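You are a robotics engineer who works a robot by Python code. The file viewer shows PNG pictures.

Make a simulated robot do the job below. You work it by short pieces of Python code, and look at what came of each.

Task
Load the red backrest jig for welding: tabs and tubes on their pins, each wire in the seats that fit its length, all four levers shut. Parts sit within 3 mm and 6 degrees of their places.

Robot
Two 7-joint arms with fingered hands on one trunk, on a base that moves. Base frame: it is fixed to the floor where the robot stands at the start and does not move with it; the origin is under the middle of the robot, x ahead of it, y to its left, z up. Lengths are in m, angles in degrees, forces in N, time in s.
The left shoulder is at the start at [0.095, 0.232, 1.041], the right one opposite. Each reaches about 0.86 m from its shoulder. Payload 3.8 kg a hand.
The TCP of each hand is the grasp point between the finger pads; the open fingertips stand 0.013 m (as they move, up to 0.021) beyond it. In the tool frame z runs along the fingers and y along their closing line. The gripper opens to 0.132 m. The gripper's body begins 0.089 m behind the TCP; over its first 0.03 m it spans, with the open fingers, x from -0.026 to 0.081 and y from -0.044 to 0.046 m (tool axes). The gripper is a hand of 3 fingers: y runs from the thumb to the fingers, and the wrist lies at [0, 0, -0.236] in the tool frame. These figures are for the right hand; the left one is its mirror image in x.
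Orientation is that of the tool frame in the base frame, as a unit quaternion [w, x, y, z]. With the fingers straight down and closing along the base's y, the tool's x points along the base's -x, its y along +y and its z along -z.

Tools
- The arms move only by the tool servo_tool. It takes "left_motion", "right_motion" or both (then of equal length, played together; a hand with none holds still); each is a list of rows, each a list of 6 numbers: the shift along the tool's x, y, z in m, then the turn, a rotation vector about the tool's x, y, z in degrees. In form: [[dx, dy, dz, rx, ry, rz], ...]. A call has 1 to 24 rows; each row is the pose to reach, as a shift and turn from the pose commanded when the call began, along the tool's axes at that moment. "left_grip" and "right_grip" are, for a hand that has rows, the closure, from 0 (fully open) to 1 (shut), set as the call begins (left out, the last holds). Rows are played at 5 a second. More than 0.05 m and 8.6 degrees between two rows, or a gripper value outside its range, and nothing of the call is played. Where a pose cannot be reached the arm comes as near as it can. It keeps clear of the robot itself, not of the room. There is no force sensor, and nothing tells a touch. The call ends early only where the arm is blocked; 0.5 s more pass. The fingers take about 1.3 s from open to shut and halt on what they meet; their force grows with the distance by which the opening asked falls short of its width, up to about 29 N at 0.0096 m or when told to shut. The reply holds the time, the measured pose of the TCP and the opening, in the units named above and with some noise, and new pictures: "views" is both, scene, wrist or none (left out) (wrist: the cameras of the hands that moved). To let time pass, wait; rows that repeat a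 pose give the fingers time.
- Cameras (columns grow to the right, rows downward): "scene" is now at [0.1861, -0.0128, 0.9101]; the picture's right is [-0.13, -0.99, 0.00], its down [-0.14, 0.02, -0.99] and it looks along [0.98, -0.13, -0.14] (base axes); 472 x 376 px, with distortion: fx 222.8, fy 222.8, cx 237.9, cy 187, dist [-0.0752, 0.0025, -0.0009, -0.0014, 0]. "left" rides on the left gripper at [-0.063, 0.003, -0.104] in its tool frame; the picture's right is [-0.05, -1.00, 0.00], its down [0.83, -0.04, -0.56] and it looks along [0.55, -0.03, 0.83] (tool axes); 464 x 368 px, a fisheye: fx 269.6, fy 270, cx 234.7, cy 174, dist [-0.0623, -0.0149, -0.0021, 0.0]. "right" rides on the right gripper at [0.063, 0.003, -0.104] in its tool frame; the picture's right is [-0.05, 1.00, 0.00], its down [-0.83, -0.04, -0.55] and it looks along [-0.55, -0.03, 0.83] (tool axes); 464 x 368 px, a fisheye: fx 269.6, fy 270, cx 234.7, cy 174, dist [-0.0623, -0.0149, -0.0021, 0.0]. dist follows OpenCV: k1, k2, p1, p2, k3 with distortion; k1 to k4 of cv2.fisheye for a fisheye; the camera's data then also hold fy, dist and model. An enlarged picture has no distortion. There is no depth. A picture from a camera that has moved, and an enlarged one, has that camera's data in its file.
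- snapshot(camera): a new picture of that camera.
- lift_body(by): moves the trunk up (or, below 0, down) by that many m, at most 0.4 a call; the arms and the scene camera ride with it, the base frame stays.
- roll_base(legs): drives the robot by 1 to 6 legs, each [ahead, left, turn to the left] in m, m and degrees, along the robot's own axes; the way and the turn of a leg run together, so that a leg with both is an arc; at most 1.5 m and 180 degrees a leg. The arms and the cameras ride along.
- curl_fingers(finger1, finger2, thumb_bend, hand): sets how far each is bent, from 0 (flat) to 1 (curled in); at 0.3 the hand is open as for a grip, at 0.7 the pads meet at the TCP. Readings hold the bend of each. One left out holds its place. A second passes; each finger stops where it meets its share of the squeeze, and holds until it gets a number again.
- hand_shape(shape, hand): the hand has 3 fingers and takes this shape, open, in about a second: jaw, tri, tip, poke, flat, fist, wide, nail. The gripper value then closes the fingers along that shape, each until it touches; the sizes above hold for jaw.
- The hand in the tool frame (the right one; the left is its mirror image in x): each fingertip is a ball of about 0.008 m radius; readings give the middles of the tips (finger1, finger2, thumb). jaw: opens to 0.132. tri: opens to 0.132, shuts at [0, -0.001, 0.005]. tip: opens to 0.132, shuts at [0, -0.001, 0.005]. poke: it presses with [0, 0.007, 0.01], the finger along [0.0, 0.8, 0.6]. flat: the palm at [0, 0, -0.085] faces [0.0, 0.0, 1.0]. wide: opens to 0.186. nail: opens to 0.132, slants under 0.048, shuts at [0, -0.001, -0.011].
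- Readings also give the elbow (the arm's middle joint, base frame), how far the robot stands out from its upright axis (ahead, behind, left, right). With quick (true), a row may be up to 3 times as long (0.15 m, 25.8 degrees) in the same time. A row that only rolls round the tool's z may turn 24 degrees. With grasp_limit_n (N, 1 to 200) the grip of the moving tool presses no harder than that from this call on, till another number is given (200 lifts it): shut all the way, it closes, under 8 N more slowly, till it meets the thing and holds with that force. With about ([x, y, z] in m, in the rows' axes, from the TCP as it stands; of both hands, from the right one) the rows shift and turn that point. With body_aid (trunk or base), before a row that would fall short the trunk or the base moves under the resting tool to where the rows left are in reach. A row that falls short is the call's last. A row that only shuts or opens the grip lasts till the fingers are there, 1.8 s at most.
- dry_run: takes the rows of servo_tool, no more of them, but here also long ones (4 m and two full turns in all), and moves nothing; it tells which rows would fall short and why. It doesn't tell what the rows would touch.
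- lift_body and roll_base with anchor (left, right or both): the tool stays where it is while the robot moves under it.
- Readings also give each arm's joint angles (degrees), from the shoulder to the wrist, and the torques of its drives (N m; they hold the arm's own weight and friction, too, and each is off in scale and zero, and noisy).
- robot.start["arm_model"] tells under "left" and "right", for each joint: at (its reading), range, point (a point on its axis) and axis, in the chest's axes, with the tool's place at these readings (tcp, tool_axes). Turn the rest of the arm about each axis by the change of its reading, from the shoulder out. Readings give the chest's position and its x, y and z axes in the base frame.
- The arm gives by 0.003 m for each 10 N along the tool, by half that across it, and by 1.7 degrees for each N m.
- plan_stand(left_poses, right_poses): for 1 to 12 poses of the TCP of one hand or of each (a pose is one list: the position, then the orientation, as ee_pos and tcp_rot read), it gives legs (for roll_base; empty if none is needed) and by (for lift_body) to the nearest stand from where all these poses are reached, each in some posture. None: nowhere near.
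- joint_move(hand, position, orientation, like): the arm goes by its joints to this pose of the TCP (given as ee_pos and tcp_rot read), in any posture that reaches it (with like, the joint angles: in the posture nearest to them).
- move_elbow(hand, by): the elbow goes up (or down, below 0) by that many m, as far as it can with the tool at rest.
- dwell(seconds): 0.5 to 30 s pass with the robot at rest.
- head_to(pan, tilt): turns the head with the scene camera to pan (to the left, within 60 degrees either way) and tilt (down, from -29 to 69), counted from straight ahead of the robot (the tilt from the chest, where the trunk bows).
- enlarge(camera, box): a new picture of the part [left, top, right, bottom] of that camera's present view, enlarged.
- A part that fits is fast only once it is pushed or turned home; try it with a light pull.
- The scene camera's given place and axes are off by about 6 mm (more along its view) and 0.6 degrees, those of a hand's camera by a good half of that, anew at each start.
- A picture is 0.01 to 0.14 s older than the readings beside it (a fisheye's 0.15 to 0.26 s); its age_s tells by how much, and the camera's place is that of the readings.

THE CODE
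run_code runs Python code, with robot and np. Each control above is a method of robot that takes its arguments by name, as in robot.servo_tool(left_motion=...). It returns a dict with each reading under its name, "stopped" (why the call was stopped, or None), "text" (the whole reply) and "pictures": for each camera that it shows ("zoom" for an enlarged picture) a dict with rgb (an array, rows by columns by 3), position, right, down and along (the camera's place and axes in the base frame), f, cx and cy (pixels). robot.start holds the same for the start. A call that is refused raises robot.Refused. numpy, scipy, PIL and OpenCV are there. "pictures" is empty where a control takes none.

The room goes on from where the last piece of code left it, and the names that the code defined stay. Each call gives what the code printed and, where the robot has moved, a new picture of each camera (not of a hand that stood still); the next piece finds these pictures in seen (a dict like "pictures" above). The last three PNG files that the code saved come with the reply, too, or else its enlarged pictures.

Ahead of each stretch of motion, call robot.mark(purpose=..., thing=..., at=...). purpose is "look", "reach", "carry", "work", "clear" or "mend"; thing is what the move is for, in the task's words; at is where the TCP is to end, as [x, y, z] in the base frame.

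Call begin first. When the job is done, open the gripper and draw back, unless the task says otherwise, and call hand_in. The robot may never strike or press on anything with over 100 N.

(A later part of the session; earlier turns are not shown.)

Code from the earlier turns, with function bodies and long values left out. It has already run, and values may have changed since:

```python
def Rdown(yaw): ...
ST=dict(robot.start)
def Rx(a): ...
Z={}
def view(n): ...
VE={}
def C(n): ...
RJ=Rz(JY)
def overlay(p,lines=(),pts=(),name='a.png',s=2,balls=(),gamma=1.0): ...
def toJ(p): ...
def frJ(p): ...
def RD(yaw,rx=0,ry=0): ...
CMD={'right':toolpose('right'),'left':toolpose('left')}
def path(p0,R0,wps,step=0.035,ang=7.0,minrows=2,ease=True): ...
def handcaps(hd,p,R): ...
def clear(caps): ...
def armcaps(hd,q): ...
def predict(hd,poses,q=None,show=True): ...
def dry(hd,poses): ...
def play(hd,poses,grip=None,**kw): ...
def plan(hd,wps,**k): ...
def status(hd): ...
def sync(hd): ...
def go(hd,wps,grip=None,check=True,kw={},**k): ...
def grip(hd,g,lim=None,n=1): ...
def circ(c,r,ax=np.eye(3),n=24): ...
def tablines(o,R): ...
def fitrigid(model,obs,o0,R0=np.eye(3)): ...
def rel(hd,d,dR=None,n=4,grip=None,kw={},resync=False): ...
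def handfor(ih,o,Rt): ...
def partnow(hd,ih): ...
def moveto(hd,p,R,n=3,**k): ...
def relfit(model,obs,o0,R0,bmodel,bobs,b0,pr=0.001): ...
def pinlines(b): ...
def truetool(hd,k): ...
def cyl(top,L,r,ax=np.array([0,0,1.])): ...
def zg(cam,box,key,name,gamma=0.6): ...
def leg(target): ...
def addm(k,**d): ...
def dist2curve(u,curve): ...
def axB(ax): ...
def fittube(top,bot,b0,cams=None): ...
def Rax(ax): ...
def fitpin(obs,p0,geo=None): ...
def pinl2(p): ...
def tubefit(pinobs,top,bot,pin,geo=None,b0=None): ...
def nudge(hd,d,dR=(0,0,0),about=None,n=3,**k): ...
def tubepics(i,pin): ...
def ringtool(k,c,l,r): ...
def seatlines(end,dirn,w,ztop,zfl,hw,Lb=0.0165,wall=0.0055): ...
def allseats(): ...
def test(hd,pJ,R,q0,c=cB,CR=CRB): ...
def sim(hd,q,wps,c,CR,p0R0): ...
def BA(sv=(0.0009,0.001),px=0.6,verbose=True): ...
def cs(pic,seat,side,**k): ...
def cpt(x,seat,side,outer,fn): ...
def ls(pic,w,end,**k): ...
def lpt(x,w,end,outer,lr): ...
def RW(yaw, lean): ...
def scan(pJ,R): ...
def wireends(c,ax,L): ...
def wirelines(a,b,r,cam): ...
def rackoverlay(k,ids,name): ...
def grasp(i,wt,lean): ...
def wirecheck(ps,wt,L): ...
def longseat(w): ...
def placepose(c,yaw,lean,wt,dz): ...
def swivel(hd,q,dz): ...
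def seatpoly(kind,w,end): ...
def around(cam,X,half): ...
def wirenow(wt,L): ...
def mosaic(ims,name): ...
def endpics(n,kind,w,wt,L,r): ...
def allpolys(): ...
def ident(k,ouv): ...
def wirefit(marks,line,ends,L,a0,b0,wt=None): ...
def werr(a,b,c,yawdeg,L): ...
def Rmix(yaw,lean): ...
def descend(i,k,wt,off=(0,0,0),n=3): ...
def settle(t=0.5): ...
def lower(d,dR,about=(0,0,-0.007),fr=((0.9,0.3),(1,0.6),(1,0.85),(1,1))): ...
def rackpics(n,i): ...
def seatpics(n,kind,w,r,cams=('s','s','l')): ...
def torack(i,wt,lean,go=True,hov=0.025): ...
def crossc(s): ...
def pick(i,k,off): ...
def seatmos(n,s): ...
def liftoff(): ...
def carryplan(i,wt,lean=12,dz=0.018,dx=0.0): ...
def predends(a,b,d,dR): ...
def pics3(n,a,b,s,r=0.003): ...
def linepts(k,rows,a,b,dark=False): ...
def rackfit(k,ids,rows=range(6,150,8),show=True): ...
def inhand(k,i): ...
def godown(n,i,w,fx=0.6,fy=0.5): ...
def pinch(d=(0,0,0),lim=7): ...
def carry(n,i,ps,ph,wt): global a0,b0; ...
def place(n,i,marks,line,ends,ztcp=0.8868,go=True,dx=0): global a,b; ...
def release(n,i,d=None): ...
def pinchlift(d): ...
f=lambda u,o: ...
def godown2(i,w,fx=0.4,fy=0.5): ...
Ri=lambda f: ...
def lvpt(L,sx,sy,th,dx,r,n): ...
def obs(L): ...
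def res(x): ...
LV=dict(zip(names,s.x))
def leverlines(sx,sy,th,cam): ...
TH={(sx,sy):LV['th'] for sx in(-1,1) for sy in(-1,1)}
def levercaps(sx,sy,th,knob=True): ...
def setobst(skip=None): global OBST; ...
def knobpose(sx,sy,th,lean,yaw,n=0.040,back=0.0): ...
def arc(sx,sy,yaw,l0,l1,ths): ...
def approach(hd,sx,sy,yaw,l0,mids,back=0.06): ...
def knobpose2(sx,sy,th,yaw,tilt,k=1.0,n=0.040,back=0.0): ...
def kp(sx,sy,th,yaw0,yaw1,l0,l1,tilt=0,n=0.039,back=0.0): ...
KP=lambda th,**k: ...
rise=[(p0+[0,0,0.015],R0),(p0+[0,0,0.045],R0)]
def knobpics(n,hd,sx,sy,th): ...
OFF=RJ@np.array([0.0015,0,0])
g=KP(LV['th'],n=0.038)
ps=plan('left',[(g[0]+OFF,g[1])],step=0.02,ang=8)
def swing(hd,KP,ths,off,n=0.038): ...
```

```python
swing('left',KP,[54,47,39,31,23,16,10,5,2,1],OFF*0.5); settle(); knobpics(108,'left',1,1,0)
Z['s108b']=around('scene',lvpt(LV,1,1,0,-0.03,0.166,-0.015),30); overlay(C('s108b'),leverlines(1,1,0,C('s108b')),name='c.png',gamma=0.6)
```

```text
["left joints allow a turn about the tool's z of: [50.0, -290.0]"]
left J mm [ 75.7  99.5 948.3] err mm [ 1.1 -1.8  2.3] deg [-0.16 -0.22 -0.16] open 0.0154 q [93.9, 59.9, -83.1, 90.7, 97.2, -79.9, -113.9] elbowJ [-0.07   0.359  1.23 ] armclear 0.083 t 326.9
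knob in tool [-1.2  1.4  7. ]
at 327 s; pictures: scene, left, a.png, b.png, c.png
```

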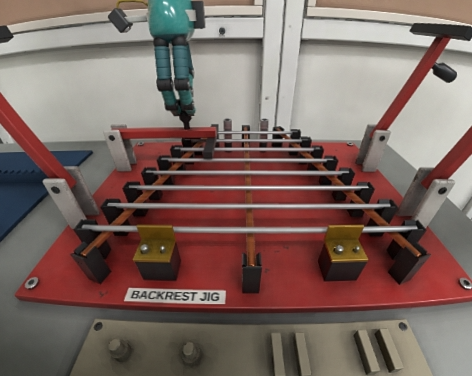

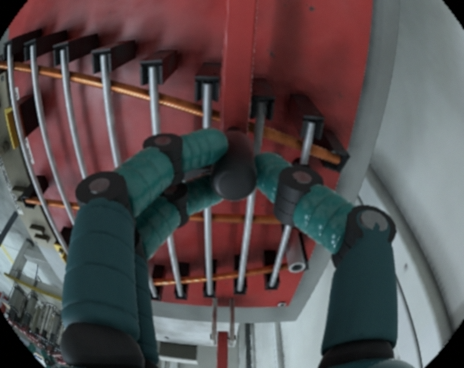

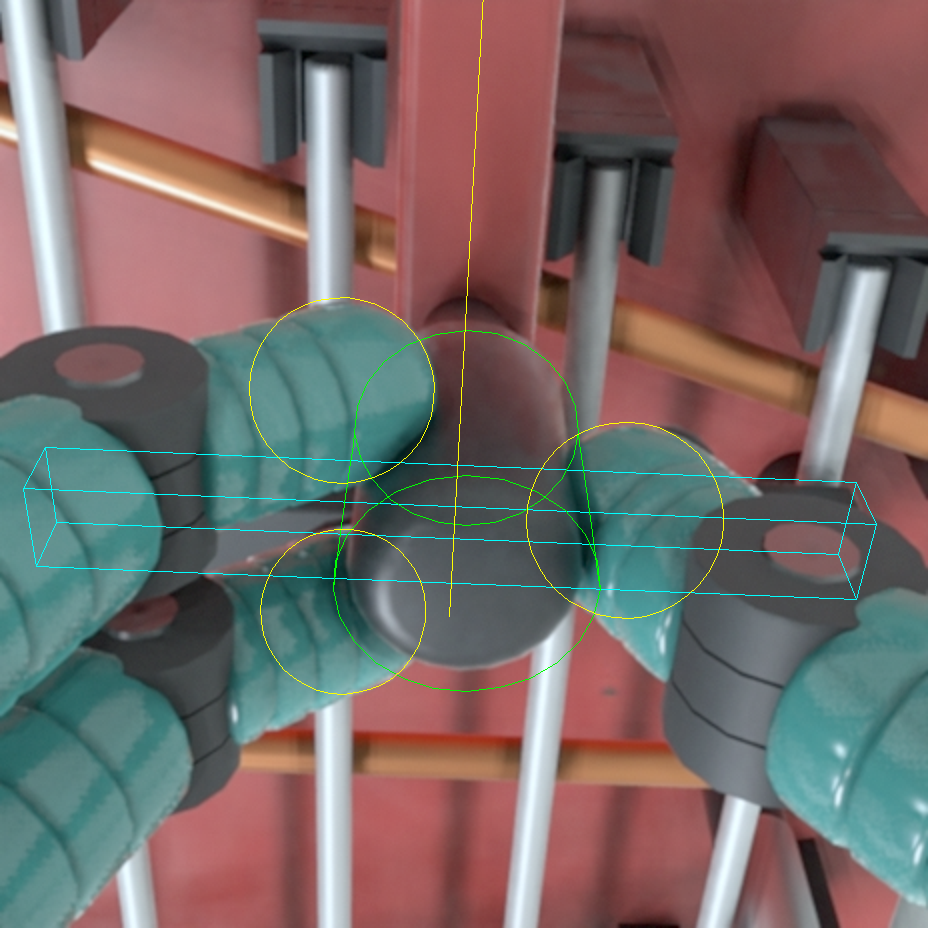

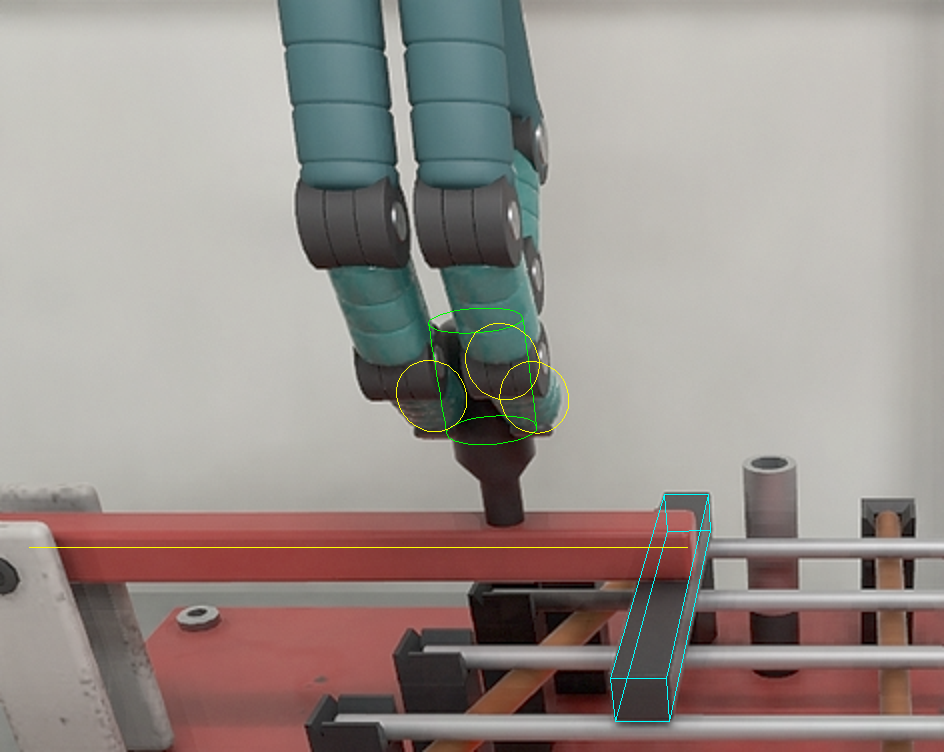

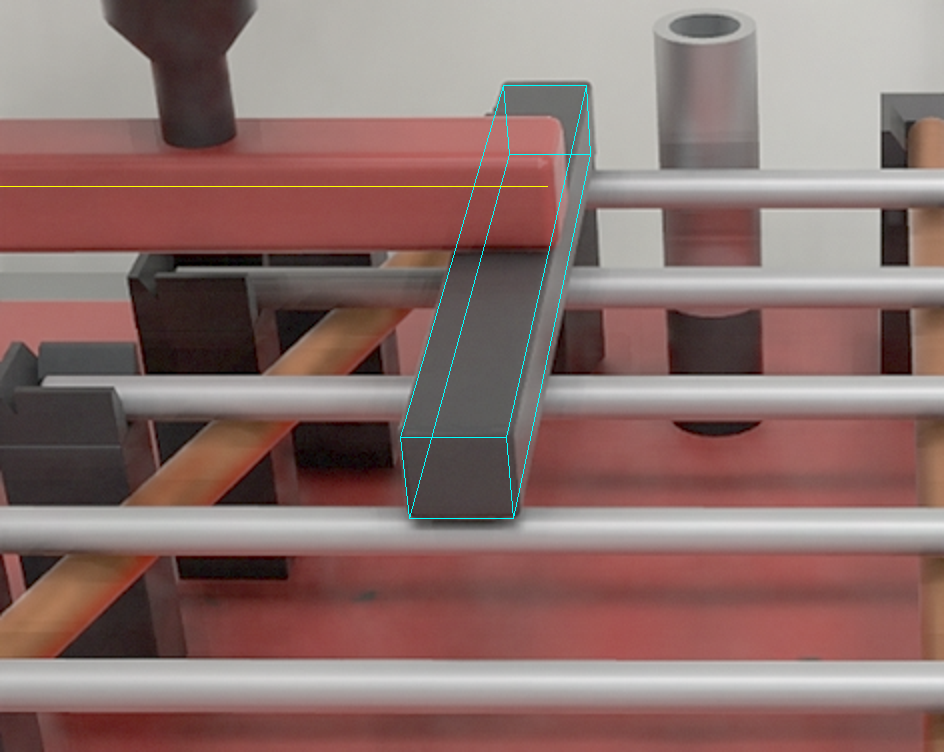

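```python
def barpic(k,sx,sy):
    VE[view(k)]=VE['s101'].copy(); Z[k]=around('scene',lvpt(LV,sx,sy,0,-0.055,0.166,-0.015),16); return overlay(C(k),leverlines(sx,sy,0,C(k)),name=None,gamma=0.6).resize((630,502))
i0=barpic('s108c',1,1)
swing('left',KP,[-0.2,-1.3],OFF*0.5); settle(); i1=barpic('s109c',1,1)
robot.mark(purpose='clear',thing='far left lever',at=list(CMD['left'][0]+[0,0,0.05]))
grip('left',0.68,n=2); settle(); i2=barpic('s110c',1,1); mosaic([i0,i1,i2],'a.png')
```

```text
["left joints allow a turn about the tool's z of: [50.0, -290.0]"]
left J mm [ 75.6  98.7 946.6] err mm [ 1.  -1.   5.8] deg [-0.02 -0.16 -0.06] open 0.0158 q [93.8, 59.2, -83.3, 90.0, 97.0, -80.3, -113.9] elbowJ [-0.069  0.357  1.228] armclear 0.083 t 328.1
open 0.0419 [[-0.0121, 0.0288, 0.0049], [0.0122, 0.0292, 0.0059], [-0.0006, -0.0306, 0.0038]] None
at 331 s; pictures: scene, left, a.png
```

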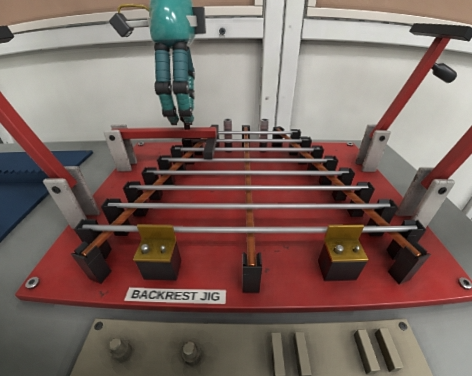

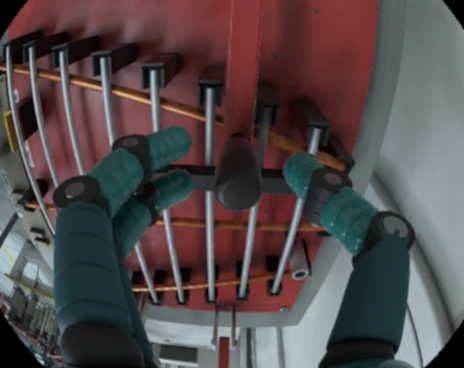

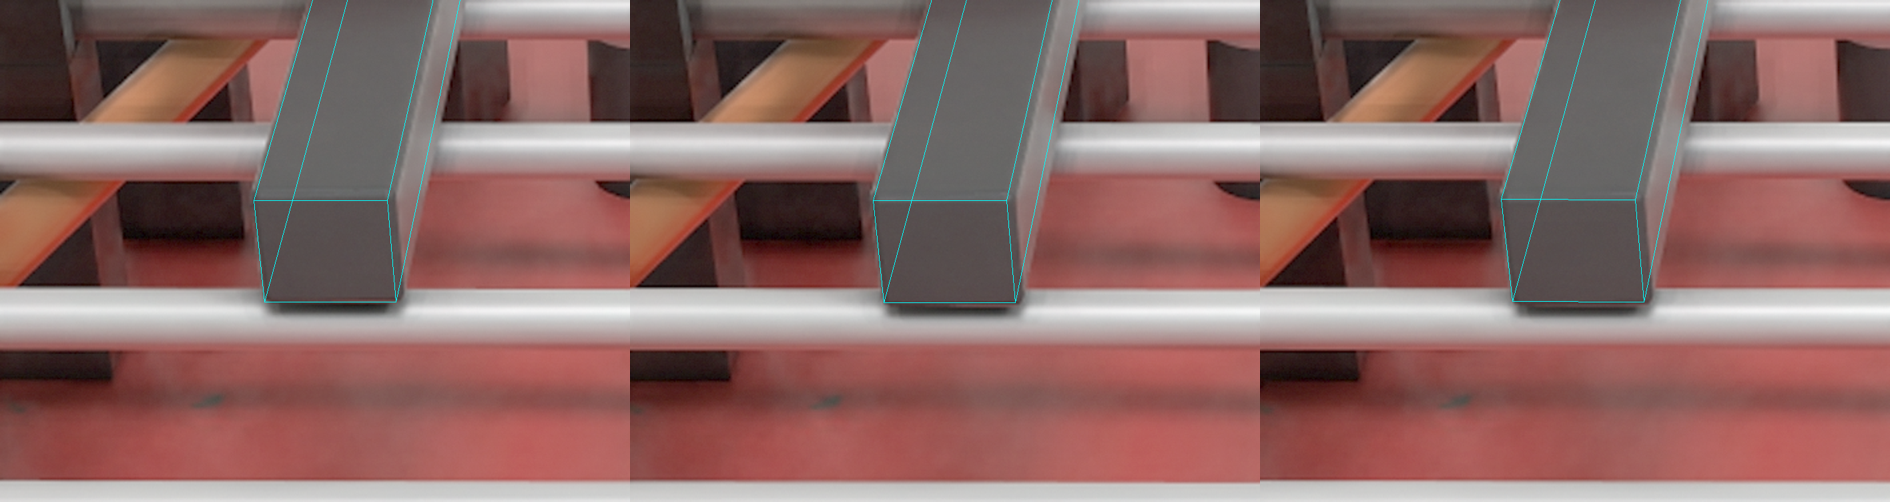

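```python
TH[(1,1)]=0; setobst()
KP=lambda th,**k:kp(-1,1,th,97,90,36,0,**k)
p0,R0=CMD['left']; pre=KP(LV['th'],back=0.045,n=0.038); X=toJ(pre[0])[0]
wps=[(p0+[0,0,0.04],R0),(frJ([0.045,0.135,1.06]),RD(92,rx=-8)),(frJ([-0.03,0.255,1.122]),RD(96,rx=-26)),(frJ([X,0.345,1.09]),pre[1]),pre]
ps=path(p0,R0,wps,step=0.042,ang=8); print(len(ps)); q=predict('left',ps); ok=dry('left',ps)
cl=[clear(handcaps('left',p,R)) for p,R in ps]; print(np.round(cl,3))
setobst((-1,1)); q=predict('left',[KP(LV['th'])],q); q=predict('left',[KP(t) for t in np.linspace(110,0,20)],q); setobst()
if ok and min(cl[2:-1])>0.012:
    robot.mark(purpose='reach',thing='near left lever',at=list(KP(LV['th'])[0])); play('left',ps); settle(); knobpics(111,'left',-1,1,LV['th'])
```

```text
13
pred err 0.0000 armclear 0.094 handclear -0.022 q [  85.  126.  -87.  117.  143.  -65. -162.] elbowJ [-0.349  0.563  1.301]
13 rows: every row is in reach
[-0.022  0.013  0.049  0.082  0.072  0.049  0.032  0.025  0.023  0.026  0.032  0.017  0.006]
pred err 0.0000 armclear 0.320 handclear 0.144 q [  83.  123.  -90.  121.  140.  -57. -161.] elbowJ [-0.33   0.562  1.297]
pred err 0.0000 armclear 0.209 handclear 0.071 q [ 93.  67. -81. 124.  93. -79. -87.] elbowJ [-0.086  0.394  1.236]
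["left joints allow a turn about the tool's z of: [10.0, -350.0]"]
left J mm [ -73.3  335.5 1049.4] err mm [-1.9  2.1  2.5] deg [-0.26 -0.07 -0.2 ] open 0.0419 q [87.4, 126.2, -89.4, 117.0, 142.4, -65.4, -161.9] elbowJ [-0.352  0.565  1.296] armclear 0.195 t 333.6
knob in tool [-1.  -2.4 52.2]
at 334 s; pictures: scene, left, a.png, b.png
```

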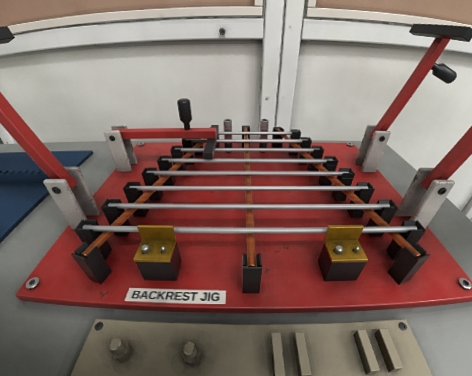

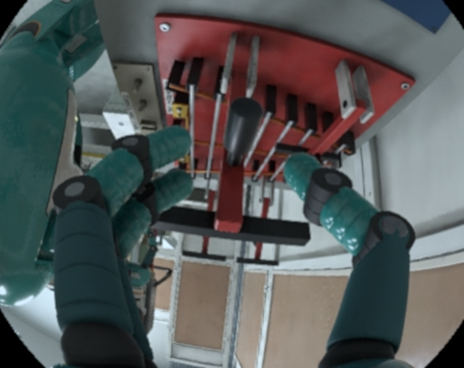

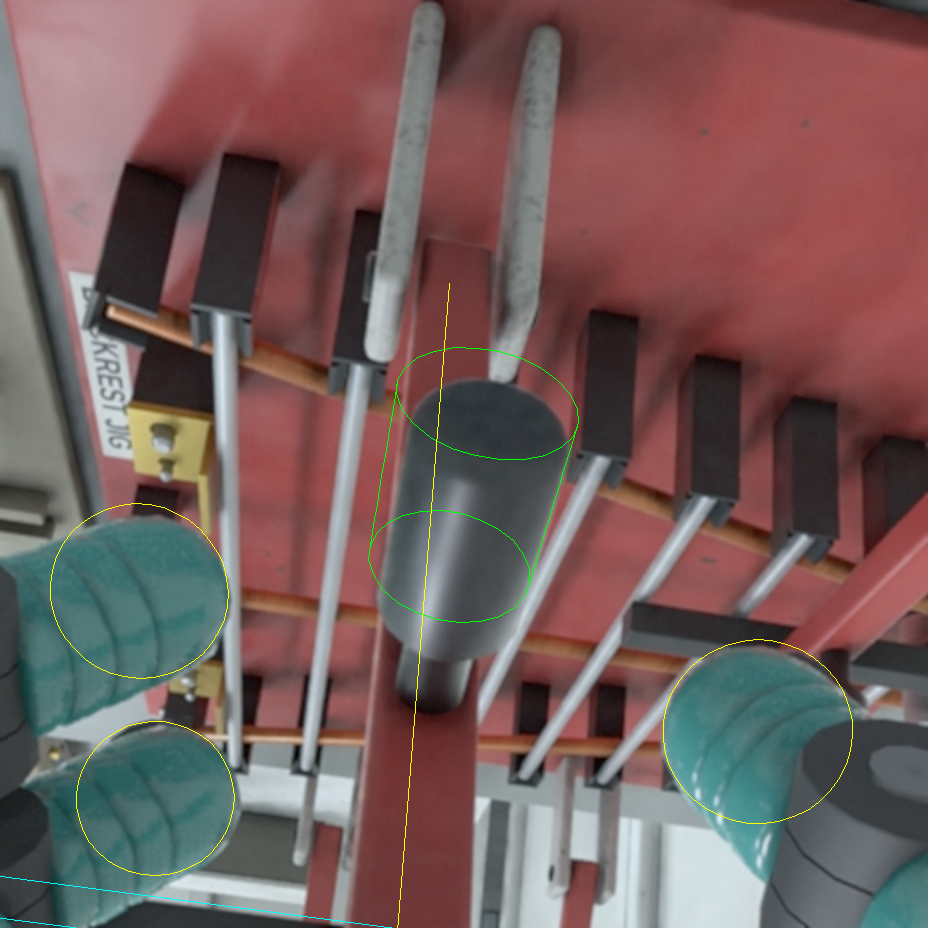

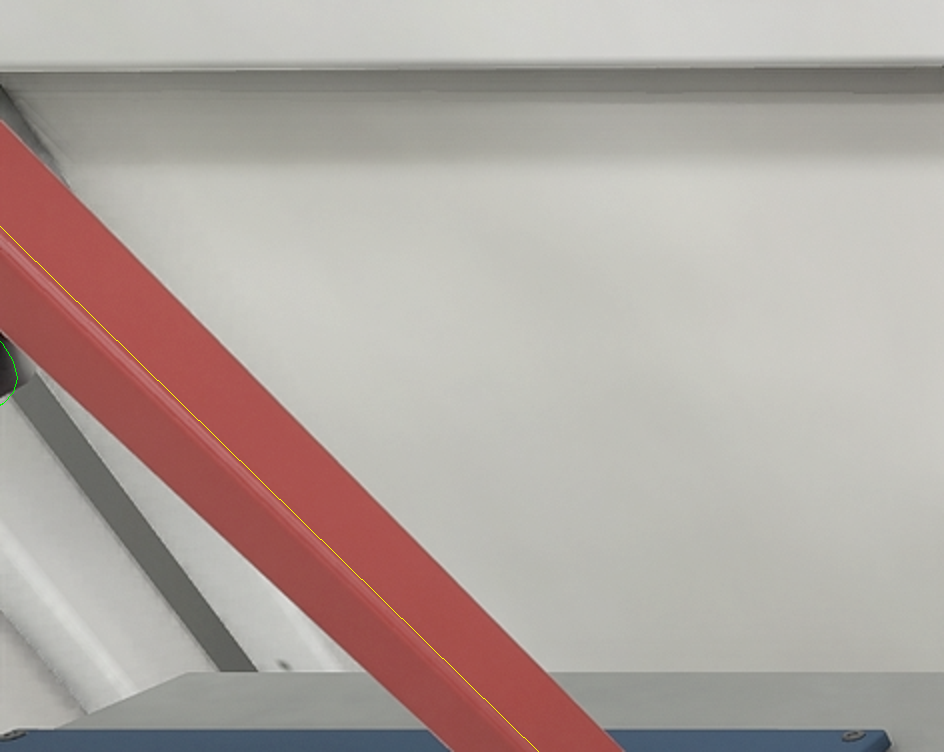

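```python
import inspect
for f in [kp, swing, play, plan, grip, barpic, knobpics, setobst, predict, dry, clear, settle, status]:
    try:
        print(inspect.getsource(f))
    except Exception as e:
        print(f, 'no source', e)
print(LV, TH)
status()
```

```text
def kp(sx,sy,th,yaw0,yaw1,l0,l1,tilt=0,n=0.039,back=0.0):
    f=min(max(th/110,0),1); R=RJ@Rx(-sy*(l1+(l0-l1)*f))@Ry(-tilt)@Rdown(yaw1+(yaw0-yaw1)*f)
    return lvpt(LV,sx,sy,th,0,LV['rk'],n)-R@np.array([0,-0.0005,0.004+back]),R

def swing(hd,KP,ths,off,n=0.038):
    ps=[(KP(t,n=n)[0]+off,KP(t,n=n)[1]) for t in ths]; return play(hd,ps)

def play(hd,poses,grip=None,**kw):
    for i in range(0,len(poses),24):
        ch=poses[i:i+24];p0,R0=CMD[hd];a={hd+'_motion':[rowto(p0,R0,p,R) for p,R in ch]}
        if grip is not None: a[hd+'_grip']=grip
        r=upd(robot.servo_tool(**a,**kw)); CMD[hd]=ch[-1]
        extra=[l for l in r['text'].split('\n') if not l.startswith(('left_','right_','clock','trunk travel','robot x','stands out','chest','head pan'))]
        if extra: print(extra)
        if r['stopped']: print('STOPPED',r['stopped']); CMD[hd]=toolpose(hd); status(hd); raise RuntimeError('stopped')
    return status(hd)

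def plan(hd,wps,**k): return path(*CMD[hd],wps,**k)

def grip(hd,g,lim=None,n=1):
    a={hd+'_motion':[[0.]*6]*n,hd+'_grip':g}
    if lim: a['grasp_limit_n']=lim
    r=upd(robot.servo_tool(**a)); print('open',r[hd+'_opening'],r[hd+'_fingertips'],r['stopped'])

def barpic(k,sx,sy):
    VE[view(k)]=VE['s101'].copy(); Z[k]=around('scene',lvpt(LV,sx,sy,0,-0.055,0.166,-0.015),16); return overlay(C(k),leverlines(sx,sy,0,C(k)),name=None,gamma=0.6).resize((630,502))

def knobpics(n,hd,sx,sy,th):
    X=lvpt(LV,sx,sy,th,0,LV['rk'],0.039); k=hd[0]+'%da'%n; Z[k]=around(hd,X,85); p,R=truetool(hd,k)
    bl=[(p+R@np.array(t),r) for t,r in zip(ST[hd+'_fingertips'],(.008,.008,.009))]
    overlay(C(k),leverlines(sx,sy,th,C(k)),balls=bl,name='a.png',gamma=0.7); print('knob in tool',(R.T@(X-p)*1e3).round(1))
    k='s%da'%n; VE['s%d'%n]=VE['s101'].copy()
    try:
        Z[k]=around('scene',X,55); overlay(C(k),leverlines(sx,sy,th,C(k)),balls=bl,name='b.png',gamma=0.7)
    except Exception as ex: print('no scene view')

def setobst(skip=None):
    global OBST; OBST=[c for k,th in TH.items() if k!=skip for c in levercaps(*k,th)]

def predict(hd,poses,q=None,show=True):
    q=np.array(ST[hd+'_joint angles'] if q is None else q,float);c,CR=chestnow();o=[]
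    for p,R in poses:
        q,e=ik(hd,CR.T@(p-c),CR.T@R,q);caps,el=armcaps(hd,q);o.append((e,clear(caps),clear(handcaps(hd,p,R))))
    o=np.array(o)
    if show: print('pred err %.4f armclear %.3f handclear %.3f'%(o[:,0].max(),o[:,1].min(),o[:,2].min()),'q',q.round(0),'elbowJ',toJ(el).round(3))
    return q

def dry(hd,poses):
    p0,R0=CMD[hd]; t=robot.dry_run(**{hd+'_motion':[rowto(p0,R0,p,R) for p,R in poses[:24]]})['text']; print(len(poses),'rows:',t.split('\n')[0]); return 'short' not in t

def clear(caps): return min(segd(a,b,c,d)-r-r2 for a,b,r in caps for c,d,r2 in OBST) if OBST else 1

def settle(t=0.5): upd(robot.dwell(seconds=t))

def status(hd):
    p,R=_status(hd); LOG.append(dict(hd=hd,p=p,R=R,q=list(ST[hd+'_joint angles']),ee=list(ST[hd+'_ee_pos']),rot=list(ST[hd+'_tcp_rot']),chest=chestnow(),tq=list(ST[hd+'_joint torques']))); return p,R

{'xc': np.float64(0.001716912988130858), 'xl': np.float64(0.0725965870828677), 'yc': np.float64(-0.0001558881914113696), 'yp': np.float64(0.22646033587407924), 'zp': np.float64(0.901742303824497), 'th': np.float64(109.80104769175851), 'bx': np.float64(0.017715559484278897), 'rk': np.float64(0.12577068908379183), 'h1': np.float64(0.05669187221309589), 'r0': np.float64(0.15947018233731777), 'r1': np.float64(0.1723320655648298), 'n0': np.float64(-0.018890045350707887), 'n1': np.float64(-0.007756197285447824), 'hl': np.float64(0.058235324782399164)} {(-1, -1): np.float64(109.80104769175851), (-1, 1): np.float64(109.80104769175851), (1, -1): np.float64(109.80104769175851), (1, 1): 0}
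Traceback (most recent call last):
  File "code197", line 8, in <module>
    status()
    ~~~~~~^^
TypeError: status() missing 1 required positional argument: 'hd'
at 334 s; pictures: none, as the robot has not moved
```

```python
KP=lambda th,**k:kp(-1,1,th,97,90,36,0,**k)
OFF=RJ@np.array([0.0015,0,0])
g=KP(LV['th'],n=0.038)
ths=[107,101,93,85,77,69,61,53,45,37,29,22,15,9,4,1,-0.2,-1.3]
setobst(skip=(-1,1))
ps=plan('left',[(g[0]+OFF,g[1])],step=0.02,ang=8)
predict('left',ps+[(KP(t,n=0.038)[0]+OFF*.5,KP(t,n=0.038)[1]) for t in ths])
robot.mark(purpose='reach',thing='near-left lever',at=list(map(float,g[0]+OFF)))
play('left',ps)
grip('left',1.0,lim=18,n=2)
```

```text
pred err 0.0002 armclear 0.205 handclear 0.068 q [ 94.  66. -84. 123.  93. -77. -87.] elbowJ [-0.086  0.392  1.241]
["left joints allow a turn about the tool's z of: [10.0, -350.0]"]
left J mm [ -69.7  309.1 1009.5] err mm [ 0.1  2.1 -1. ] deg [-0.29 -0.09 -0.15] open 0.0419 q [84.9, 122.2, -92.2, 120.3, 140.1, -56.6, -161.1] elbowJ [-0.33   0.564  1.295] armclear 0.319 t 335.4
open 0.0151 [[-0.0123, 0.0149, 0.006], [0.0123, 0.0167, 0.0047], [-0.0004, -0.0142, 0.0044]] None
at 337 s; pictures: scene, left
```

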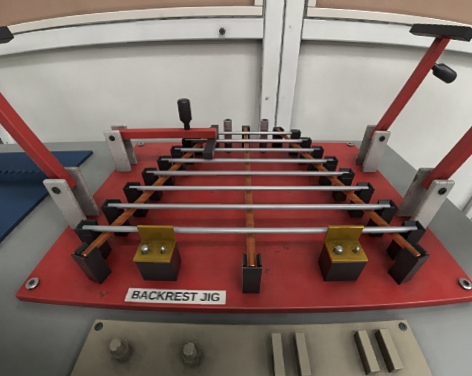

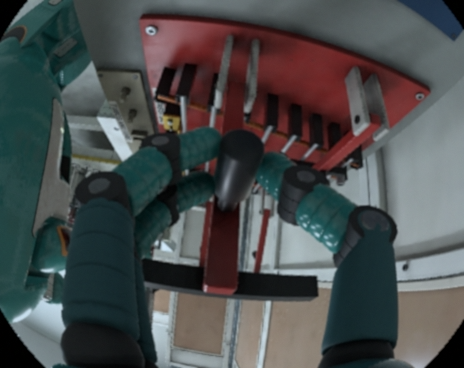

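```python
robot.mark(purpose='work',thing='near-left lever',at=list(map(float,KP(0,n=0.038)[0])))
swing('left',KP,ths,OFF*0.5)
print(ST['left_fingertips'],ST['left_joint torques'])
barpic('s112a',-1,1).save('a.png')
```

```text
["left joints allow a turn about the tool's z of: [80.0, -260.0]"]
left J mm [-67.9 102.1 946.4] err mm [2.7 2.4 5.6] deg [ 0.1  -0.63  0.09] open 0.0135 q [94.5, 66.8, -83.7, 123.7, 92.8, -77.7, -87.1] elbowJ [-0.087  0.395  1.242] armclear 0.207 t 340.9
[[-0.0116, 0.0102, 0.0034], [0.0117, 0.0128, 0.0045], [0.0, -0.0141, 0.0029]] [8.11, -0.81, 2.18, 1.76, 2.01, 0.7, 0.12]
at 341 s; pictures: scene, left, a.png
```

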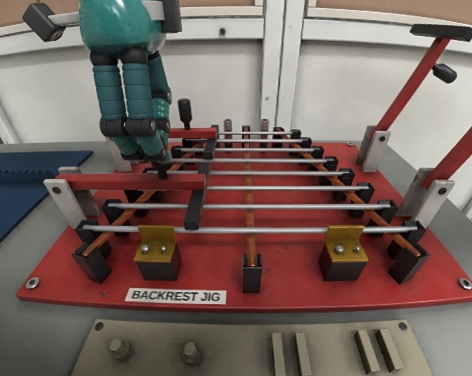

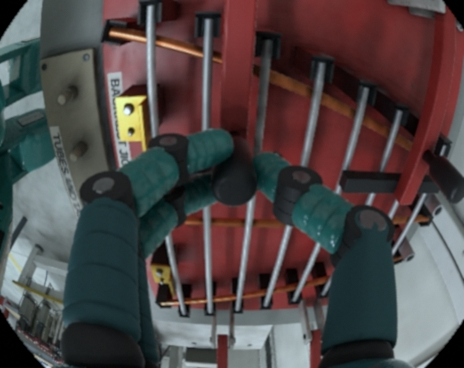

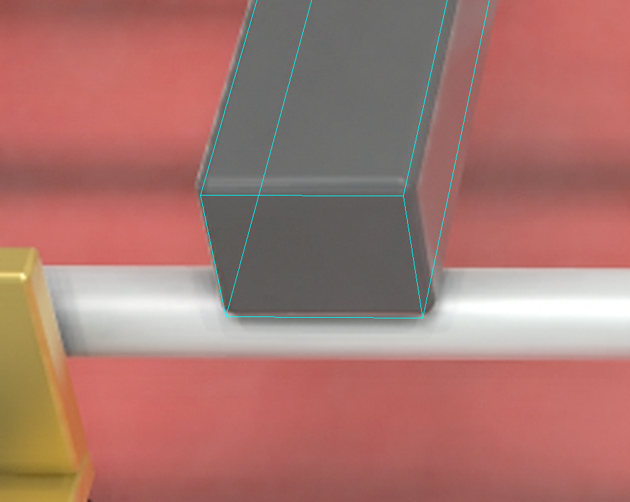

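```python
TH[(-1,1)]=0; setobst()
pr,Rr=CMD['right']; print(toJ(pr), (RJ.T@Rr).round(2), ST['right_joint angles'])
for (y0,l0,l1) in [(-90,36,0),(-97,36,0),(-90,50,-5),(-90,43,0)]:
    KPr=lambda th,**k:kp(-1,-1,th,y0,-90,l0,l1,**k)
    pre=KPr(LV['th'],n=0.038,back=0.045); g=KPr(LV['th'],n=0.038)
    print((y0,l0,l1),'pre',toJ(pre[0]).round(3),'g',toJ(g[0]).round(3))
    setobst()
    m1=(frJ([-0.19,-0.33,1.05]),None)
    from scipy.spatial.transform import Rotation as Rot, Slerp
    sl=Slerp([0,1],Rot.from_matrix([Rr,pre[1]]))
    wps=[(frJ([-0.19,-0.325,1.045]),sl(0.5).as_matrix()),(frJ([-0.125,-0.35,1.052]),sl(0.85).as_matrix()),pre]
    ps=plan('right',wps,step=0.035,ang=8)
    q=predict('right',ps)
    setobst(skip=(-1,-1))
    q=predict('right',path(*pre,[g],step=0.02,ang=8),q)
    q=predict('right',[KPr(t,n=0.038) for t in ths],q)
setobst()
```

```text
[-0.2459 -0.2421  1.0215] [[-0.01  1.   -0.  ]
 [ 1.    0.01 -0.  ]
 [-0.   -0.   -1.  ]] [96.8, 80.8, -71.6, 138.4, 105.5, -85.2, 61.9]
(-90, 36, 0) pre [-0.07  -0.334  1.047] g [-0.07  -0.307  1.01 ]
pred err 0.0001 armclear 0.166 handclear 0.006 q [ 87.  72. -70.  77. 132. -87.   7.] elbowJ [-0.369 -0.483  1.227]
pred err 0.0001 armclear 0.177 handclear 0.054 q [ 84.  71. -71.  82. 131. -80.   9.] elbowJ [-0.367 -0.483  1.214]
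pred err 0.0001 armclear 0.149 handclear 0.036 q [104.  39. -89.  99.  98. -76.  63.] elbowJ [-0.229 -0.344  1.246]
(-97, 36, 0) pre [-0.07  -0.334  1.047] g [-0.07  -0.307  1.01 ]
pred err 0.0001 armclear 0.166 handclear 0.006 q [ 87.  72. -70.  77. 132. -87.  14.] elbowJ [-0.369 -0.483  1.228]
pred err 0.0001 armclear 0.177 handclear 0.054 q [ 84.  71. -71.  82. 131. -80.  16.] elbowJ [-0.367 -0.483  1.215]
pred err 0.0001 armclear 0.149 handclear 0.036 q [104.  39. -88.  99.  98. -76.  63.] elbowJ [-0.228 -0.345  1.245]
(-90, 50, -5) pre [-0.07  -0.342  1.039] g [-0.07  -0.308  1.01 ]
pred err 0.0002 armclear 0.166 handclear 0.009 q [ 81.  70. -70.  67. 144. -90.  -3.] elbowJ [-0.367 -0.484  1.203]
pred err 0.0001 armclear 0.192 handclear 0.057 q [ 79.  70. -70.  74. 144. -82.  -2.] elbowJ [-0.368 -0.485  1.192]
pred err 0.0002 armclear 0.143 handclear 0.036 q [109.  36. -94.  97. 100. -76.  65.] elbowJ [-0.221 -0.321  1.266]
(-90, 43, 0) pre [-0.07  -0.338  1.043] g [-0.07  -0.308  1.01 ]
pred err 0.0001 armclear 0.166 handclear 0.010 q [ 84.  71. -70.  72. 138. -88.   2.] elbowJ [-0.369 -0.484  1.216]
pred err 0.0001 armclear 0.185 handclear 0.056 q [ 81.  71. -71.  78. 137. -81.   3.] elbowJ [-0.368 -0.485  1.203]
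pred err 0.0001 armclear 0.144 handclear 0.036 q [105.  39. -91.  99. 100. -74.  63.] elbowJ [-0.229 -0.342  1.254]
at 341 s; pictures: none, as the robot has not moved
```

```python
KPr=lambda th,**k:kp(-1,-1,th,-90,-90,38,0,**k)
pre=KPr(LV['th'],n=0.038,back=0.045); g=KPr(LV['th'],n=0.038)
sl=Slerp([0,1],Rot.from_matrix([Rr,pre[1]]))
setobst()
print('at pre',clear(handcaps('right',*pre)))
for m1,m2 in [([-0.205,-0.32,1.04],[-0.135,-0.36,1.055]),([-0.215,-0.32,1.04],[-0.14,-0.365,1.055]),([-0.21,-0.33,1.04],[-0.13,-0.365,1.055]),([-0.22,-0.31,1.035],[-0.15,-0.36,1.05])]:
  for f1,f2 in [(0.5,0.85),(0.6,0.95)]:
    wps=[(frJ(m1),sl(f1).as_matrix()),(frJ(m2),sl(f2).as_matrix()),pre]
    ps=plan('right',wps,step=0.03,ang=8)
    print(m1,m2,f1,f2,len(ps),[round(clear(handcaps('right',*p)),3) for p in ps])
# left retreat
pl,Rl=CMD['left']
wl=[(pl+[0,0,0.05],Rl),(frJ([-0.12,0.16,1.06]),Rl),(frJ([-0.20,0.24,1.08]),Rl)]
psl=plan('left',wl,step=0.03); setobst(skip=(-1,1)); predict('left',psl); print(len(psl)); setobst()
```

```text
at pre 0.007891068448035648
[-0.205, -0.32, 1.04] [-0.135, -0.36, 1.055] 0.5 0.85 10 [np.float64(0.062), np.float64(0.052), np.float64(0.046), np.float64(0.042), np.float64(0.042), np.float64(0.046), np.float64(0.046), np.float64(0.035), np.float64(0.017), np.float64(0.008)]
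[-0.205, -0.32, 1.04] [-0.135, -0.36, 1.055] 0.6 0.95 10 [np.float64(0.062), np.float64(0.052), np.float64(0.046), np.float64(0.043), np.float64(0.043), np.float64(0.047), np.float64(0.047), np.float64(0.035), np.float64(0.017), np.float64(0.008)]
[-0.215, -0.32, 1.04] [-0.14, -0.365, 1.055] 0.5 0.85 10 [np.float64(0.064), np.float64(0.056), np.float64(0.052), np.float64(0.051), np.float64(0.051), np.float64(0.053), np.float64(0.051), np.float64(0.037), np.float64(0.018), np.float64(0.008)]
[-0.215, -0.32, 1.04] [-0.14, -0.365, 1.055] 0.6 0.95 10 [np.float64(0.064), np.float64(0.056), np.float64(0.052), np.float64(0.051), np.float64(0.052), np.float64(0.054), np.float64(0.052), np.float64(0.038), np.float64(0.018), np.float64(0.008)]
[-0.21, -0.33, 1.04] [-0.13, -0.365, 1.055] 0.5 0.85 10 [np.float64(0.064), np.float64(0.057), np.float64(0.054), np.float64(0.053), np.float64(0.051), np.float64(0.051), np.float64(0.052), np.float64(0.038), np.float64(0.018), np.float64(0.008)]
[-0.21, -0.33, 1.04] [-0.13, -0.365, 1.055] 0.6 0.95 10 [np.float64(0.064), np.float64(0.057), np.float64(0.054), np.float64(0.054), np.float64(0.052), np.float64(0.052), np.float64(0.053), np.float64(0.038), np.float64(0.018), np.float64(0.008)]
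[-0.22, -0.31, 1.035] [-0.15, -0.36, 1.05] 0.5 0.85 10 [np.float64(0.063), np.float64(0.056), np.float64(0.051), np.float64(0.049), np.float64(0.05), np.float64(0.05), np.float64(0.046), np.float64(0.033), np.float64(0.017), np.float64(0.008)]
[-0.22, -0.31, 1.035] [-0.15, -0.36, 1.05] 0.6 0.95 10 [np.float64(0.065), np.float64(0.058), np.float64(0.053), np.float64(0.05), np.float64(0.05), np.float64(0.051), np.float64(0.047), np.float64(0.034), np.float64(0.017), np.float64(0.008)]
pred err 0.0178 armclear 0.221 handclear 0.079 q [  55.   79.   -3.  144.  125. -115.  -80.] elbowJ [-0.162  0.503  1.182]
10
at 341 s; pictures: none, as the robot has not moved
```

```python
setobst(skip=(-1,1))
for e,lean in [([-0.13,0.25,1.08],0),([-0.12,0.27,1.08],10),([-0.14,0.29,1.07],15)]:
    Re=RJ@Rx(-lean)@Rdown(90)
    wl=[(pl+[0,0,0.055],Rl),(frJ([-0.09,0.16,1.055]),Slerp([0,1],Rot.from_matrix([Rl,Re]))(0.4).as_matrix()),(frJ(e),Re)]
    psl=plan('left',wl,step=0.03); predict('left',psl); print(len(psl)); dry('left',psl)
setobst()
wps=[(frJ([-0.205,-0.32,1.04]),sl(0.55).as_matrix()),(frJ([-0.135,-0.358,1.055]),sl(0.92).as_matrix()),pre]
psr=plan('right',wps,step=0.03,ang=8); predict('right',psr); dry('right',psr)
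```

```text
pred err 0.0000 armclear 0.219 handclear 0.078 q [ 104.  104.  -72.  139.  117.  -90. -105.] elbowJ [-0.234  0.53   1.301]
10
10 rows: every row is in reach
pred err 0.0000 armclear 0.220 handclear 0.079 q [  99.  115.  -73.  136.  120.  -82. -120.] elbowJ [-0.292  0.555  1.297]
10
10 rows: every row is in reach
pred err 0.0000 armclear 0.220 handclear 0.079 q [  96.  125.  -75.  139.  124.  -77. -130.] elbowJ [-0.348  0.566  1.296]
11
11 rows: every row is in reach
pred err 0.0001 armclear 0.166 handclear 0.008 q [ 86.  72. -71.  75. 134. -87.   5.] elbowJ [-0.369 -0.483  1.226]
10 rows: every row is in reach
at 341 s; pictures: scene
```

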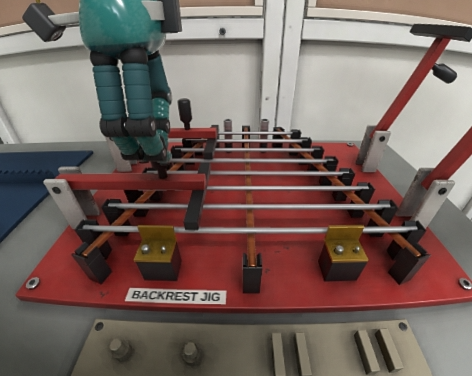

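```python
Re=RJ@Rx(-10)@Rdown(90)
wl=[(pl+[0,0,0.055],Rl),(frJ([-0.09,0.16,1.055]),Slerp([0,1],Rot.from_matrix([Rl,Re]))(0.4).as_matrix()),(frJ([-0.12,0.27,1.08]),Re)]
psl=plan('left',wl,step=0.03)
robot.mark(purpose='clear',thing='near-left lever',at=list(map(float,psl[-1][0])))
grip('left',0.68,n=1)
play('left',psl,grip=0.2)
barpic('s113a',-1,1).save('c.png')
robot.mark(purpose='reach',thing='near-right lever',at=list(map(float,g[0])))
play('right',psr,grip=0.66)
settle()
print({k:v for k,v in VE.items() if k in ('r85','s101')})
VE['r114']=VE['r85'].copy()
knobpics(114,'right',-1,-1,LV['th'])
```

```text
open 0.0419 [[-0.0117, 0.0285, 0.0049], [0.0117, 0.0296, 0.0061], [-0.0003, -0.0307, 0.0048]] None
["left joints allow a turn about the tool's z of: [50.0, -290.0]"]
left J mm [-121.1  271.2 1080.2] err mm [-1.1  1.2  0.2] deg [-0.02  0.14 -0.21] open 0.1053 q [96.8, 115.3, -71.2, 136.1, 120.3, -81.5, -120.9] elbowJ [-0.291  0.556  1.296] armclear 0.340 t 344.8
["right joints allow a turn about the tool's z of: [180.0, -190.0]"]
right J mm [ -72.9 -334.8 1044.4] err mm [-2.5  0.3 -1.5] deg [-0.24  0.3   0.11] open 0.0446 q [85.7, 71.7, -69.5, 75.8, 133.3, -87.0, 6.1] elbowJ [-0.367 -0.482  1.222] armclear 0.193 t 347.2
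{'r85': array([-0.0021,  0.    ,  0.0007, -0.0011,  0.0019, -0.0024]), 's101': array([-0.0014,  0.0001,  0.0004, -0.0006, -0.0002,  0.0007])}
knob in tool [-1.5  2.8 47.7]
no scene view
at 348 s; pictures: scene, right, left, c.png, a.png
```

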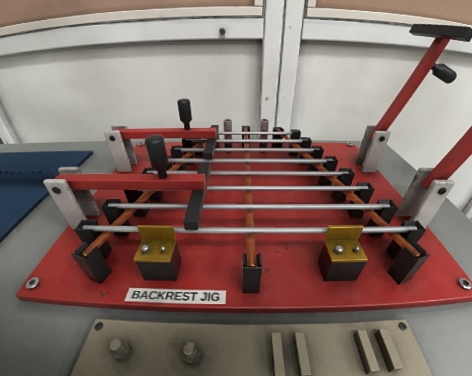

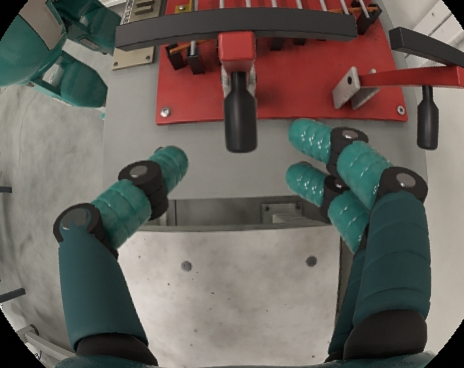

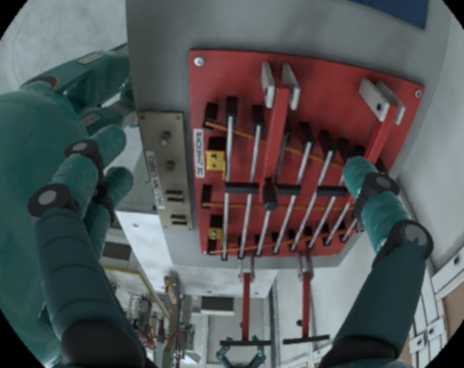

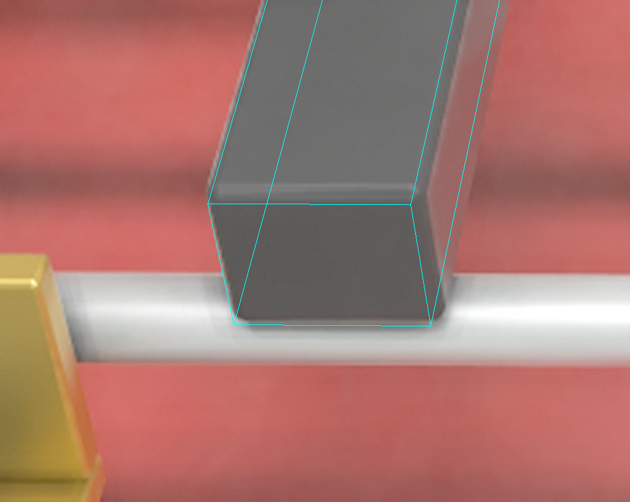

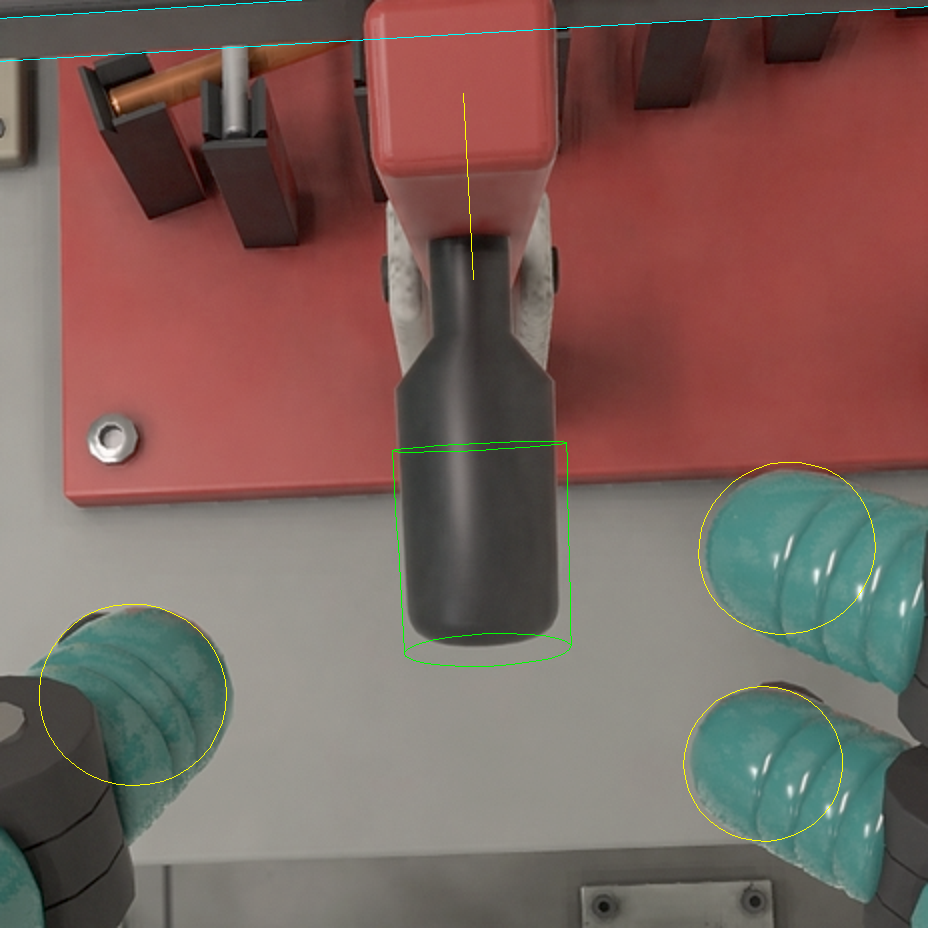

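```python
OFF=RJ@np.array([0.002,0,0])
setobst(skip=(-1,-1))
ps=plan('right',[(g[0]+OFF,g[1])],step=0.02,ang=8)
predict('right',ps+[(KPr(t,n=0.038)[0]+OFF*.5,KPr(t,n=0.038)[1]) for t in ths])
play('right',ps)
grip('right',1.0,lim=18,n=2)
```

```text
pred err 0.0001 armclear 0.147 handclear 0.035 q [104.  39. -89.  98.  99. -76.  63.] elbowJ [-0.228 -0.344  1.247]
["right joints allow a turn about the tool's z of: [180.0, -190.0]"]
right J mm [ -67.6 -305.4 1010. ] err mm [ 0.8  2.  -0.4] deg [0.22 0.33 0.05] open 0.0446 q [82.6, 69.8, -69.6, 80.0, 131.8, -81.0, 7.9] elbowJ [-0.365 -0.481  1.206] armclear 0.176 t 348.9
open 0.012 [[0.0119, 0.0131, 0.0065], [-0.0123, 0.0133, 0.0046], [-0.0002, -0.0172, 0.0034]] None
at 351 s; pictures: scene, right
```

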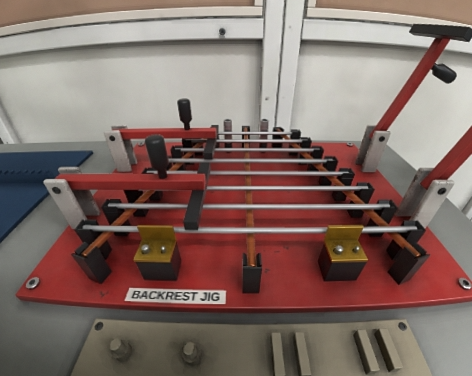

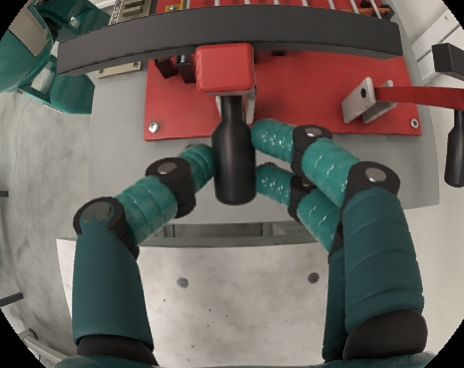

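```python
robot.mark(purpose='work',thing='near-right lever',at=list(map(float,KPr(0,n=0.038)[0])))
swing('right',KPr,ths,OFF*0.3)
print(ST['right_fingertips'],ST['right_joint torques'])
barpic('s115a',-1,-1).save('a.png')
```

```text
["right joints allow a turn about the tool's z of: [110.0, -230.0]"]
right J mm [-70.2 -98.7 941.3] err mm [-0.4  1.3  0.4] deg [-0.02 -0.17 -0.03] open 0.013 q [104.6, 38.6, -89.4, 98.3, 98.9, -75.3, 63.0] elbowJ [-0.227 -0.339  1.248] armclear 0.153 t 354.6
[[0.0117, 0.0088, 0.0046], [-0.0126, 0.0119, 0.0026], [0.0001, -0.0157, 0.0035]] [13.67, 3.62, 5.82, -0.63, -0.06, -0.19, -0.04]
at 355 s; pictures: scene, right, a.png
```

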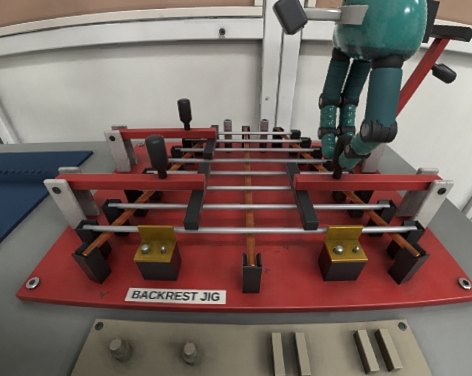

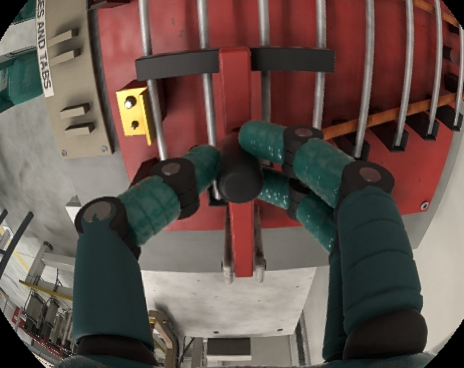

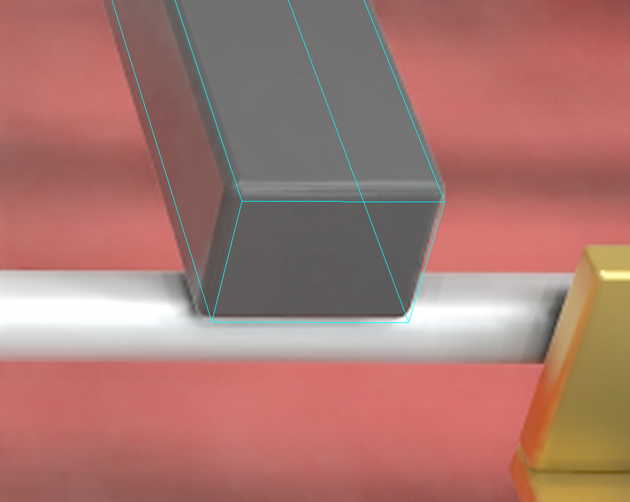

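```python
swing('right',KPr,[-2.2,-2.9],OFF*0.3)
print(ST['right_fingertips'],ST['right_joint torques'])
barpic('s116a',-1,-1).save('a.png')
```

```text
["right joints allow a turn about the tool's z of: [110.0, -230.0]"]
right J mm [-70.2 -98.5 940.8] err mm [-0.4  0.5  3.5] deg [-0.05 -0.25 -0.1 ] open 0.013 q [104.6, 38.5, -89.4, 98.2, 98.7, -75.3, 63.1] elbowJ [-0.227 -0.341  1.249] armclear 0.152 t 355.1
[[0.0121, 0.0084, 0.004], [-0.0126, 0.0119, 0.0026], [0.0001, -0.0157, 0.0035]] [11.04, 1.43, 3.91, -0.8, 0.02, 0.57, -0.03]
at 355 s; pictures: scene, a.png
```

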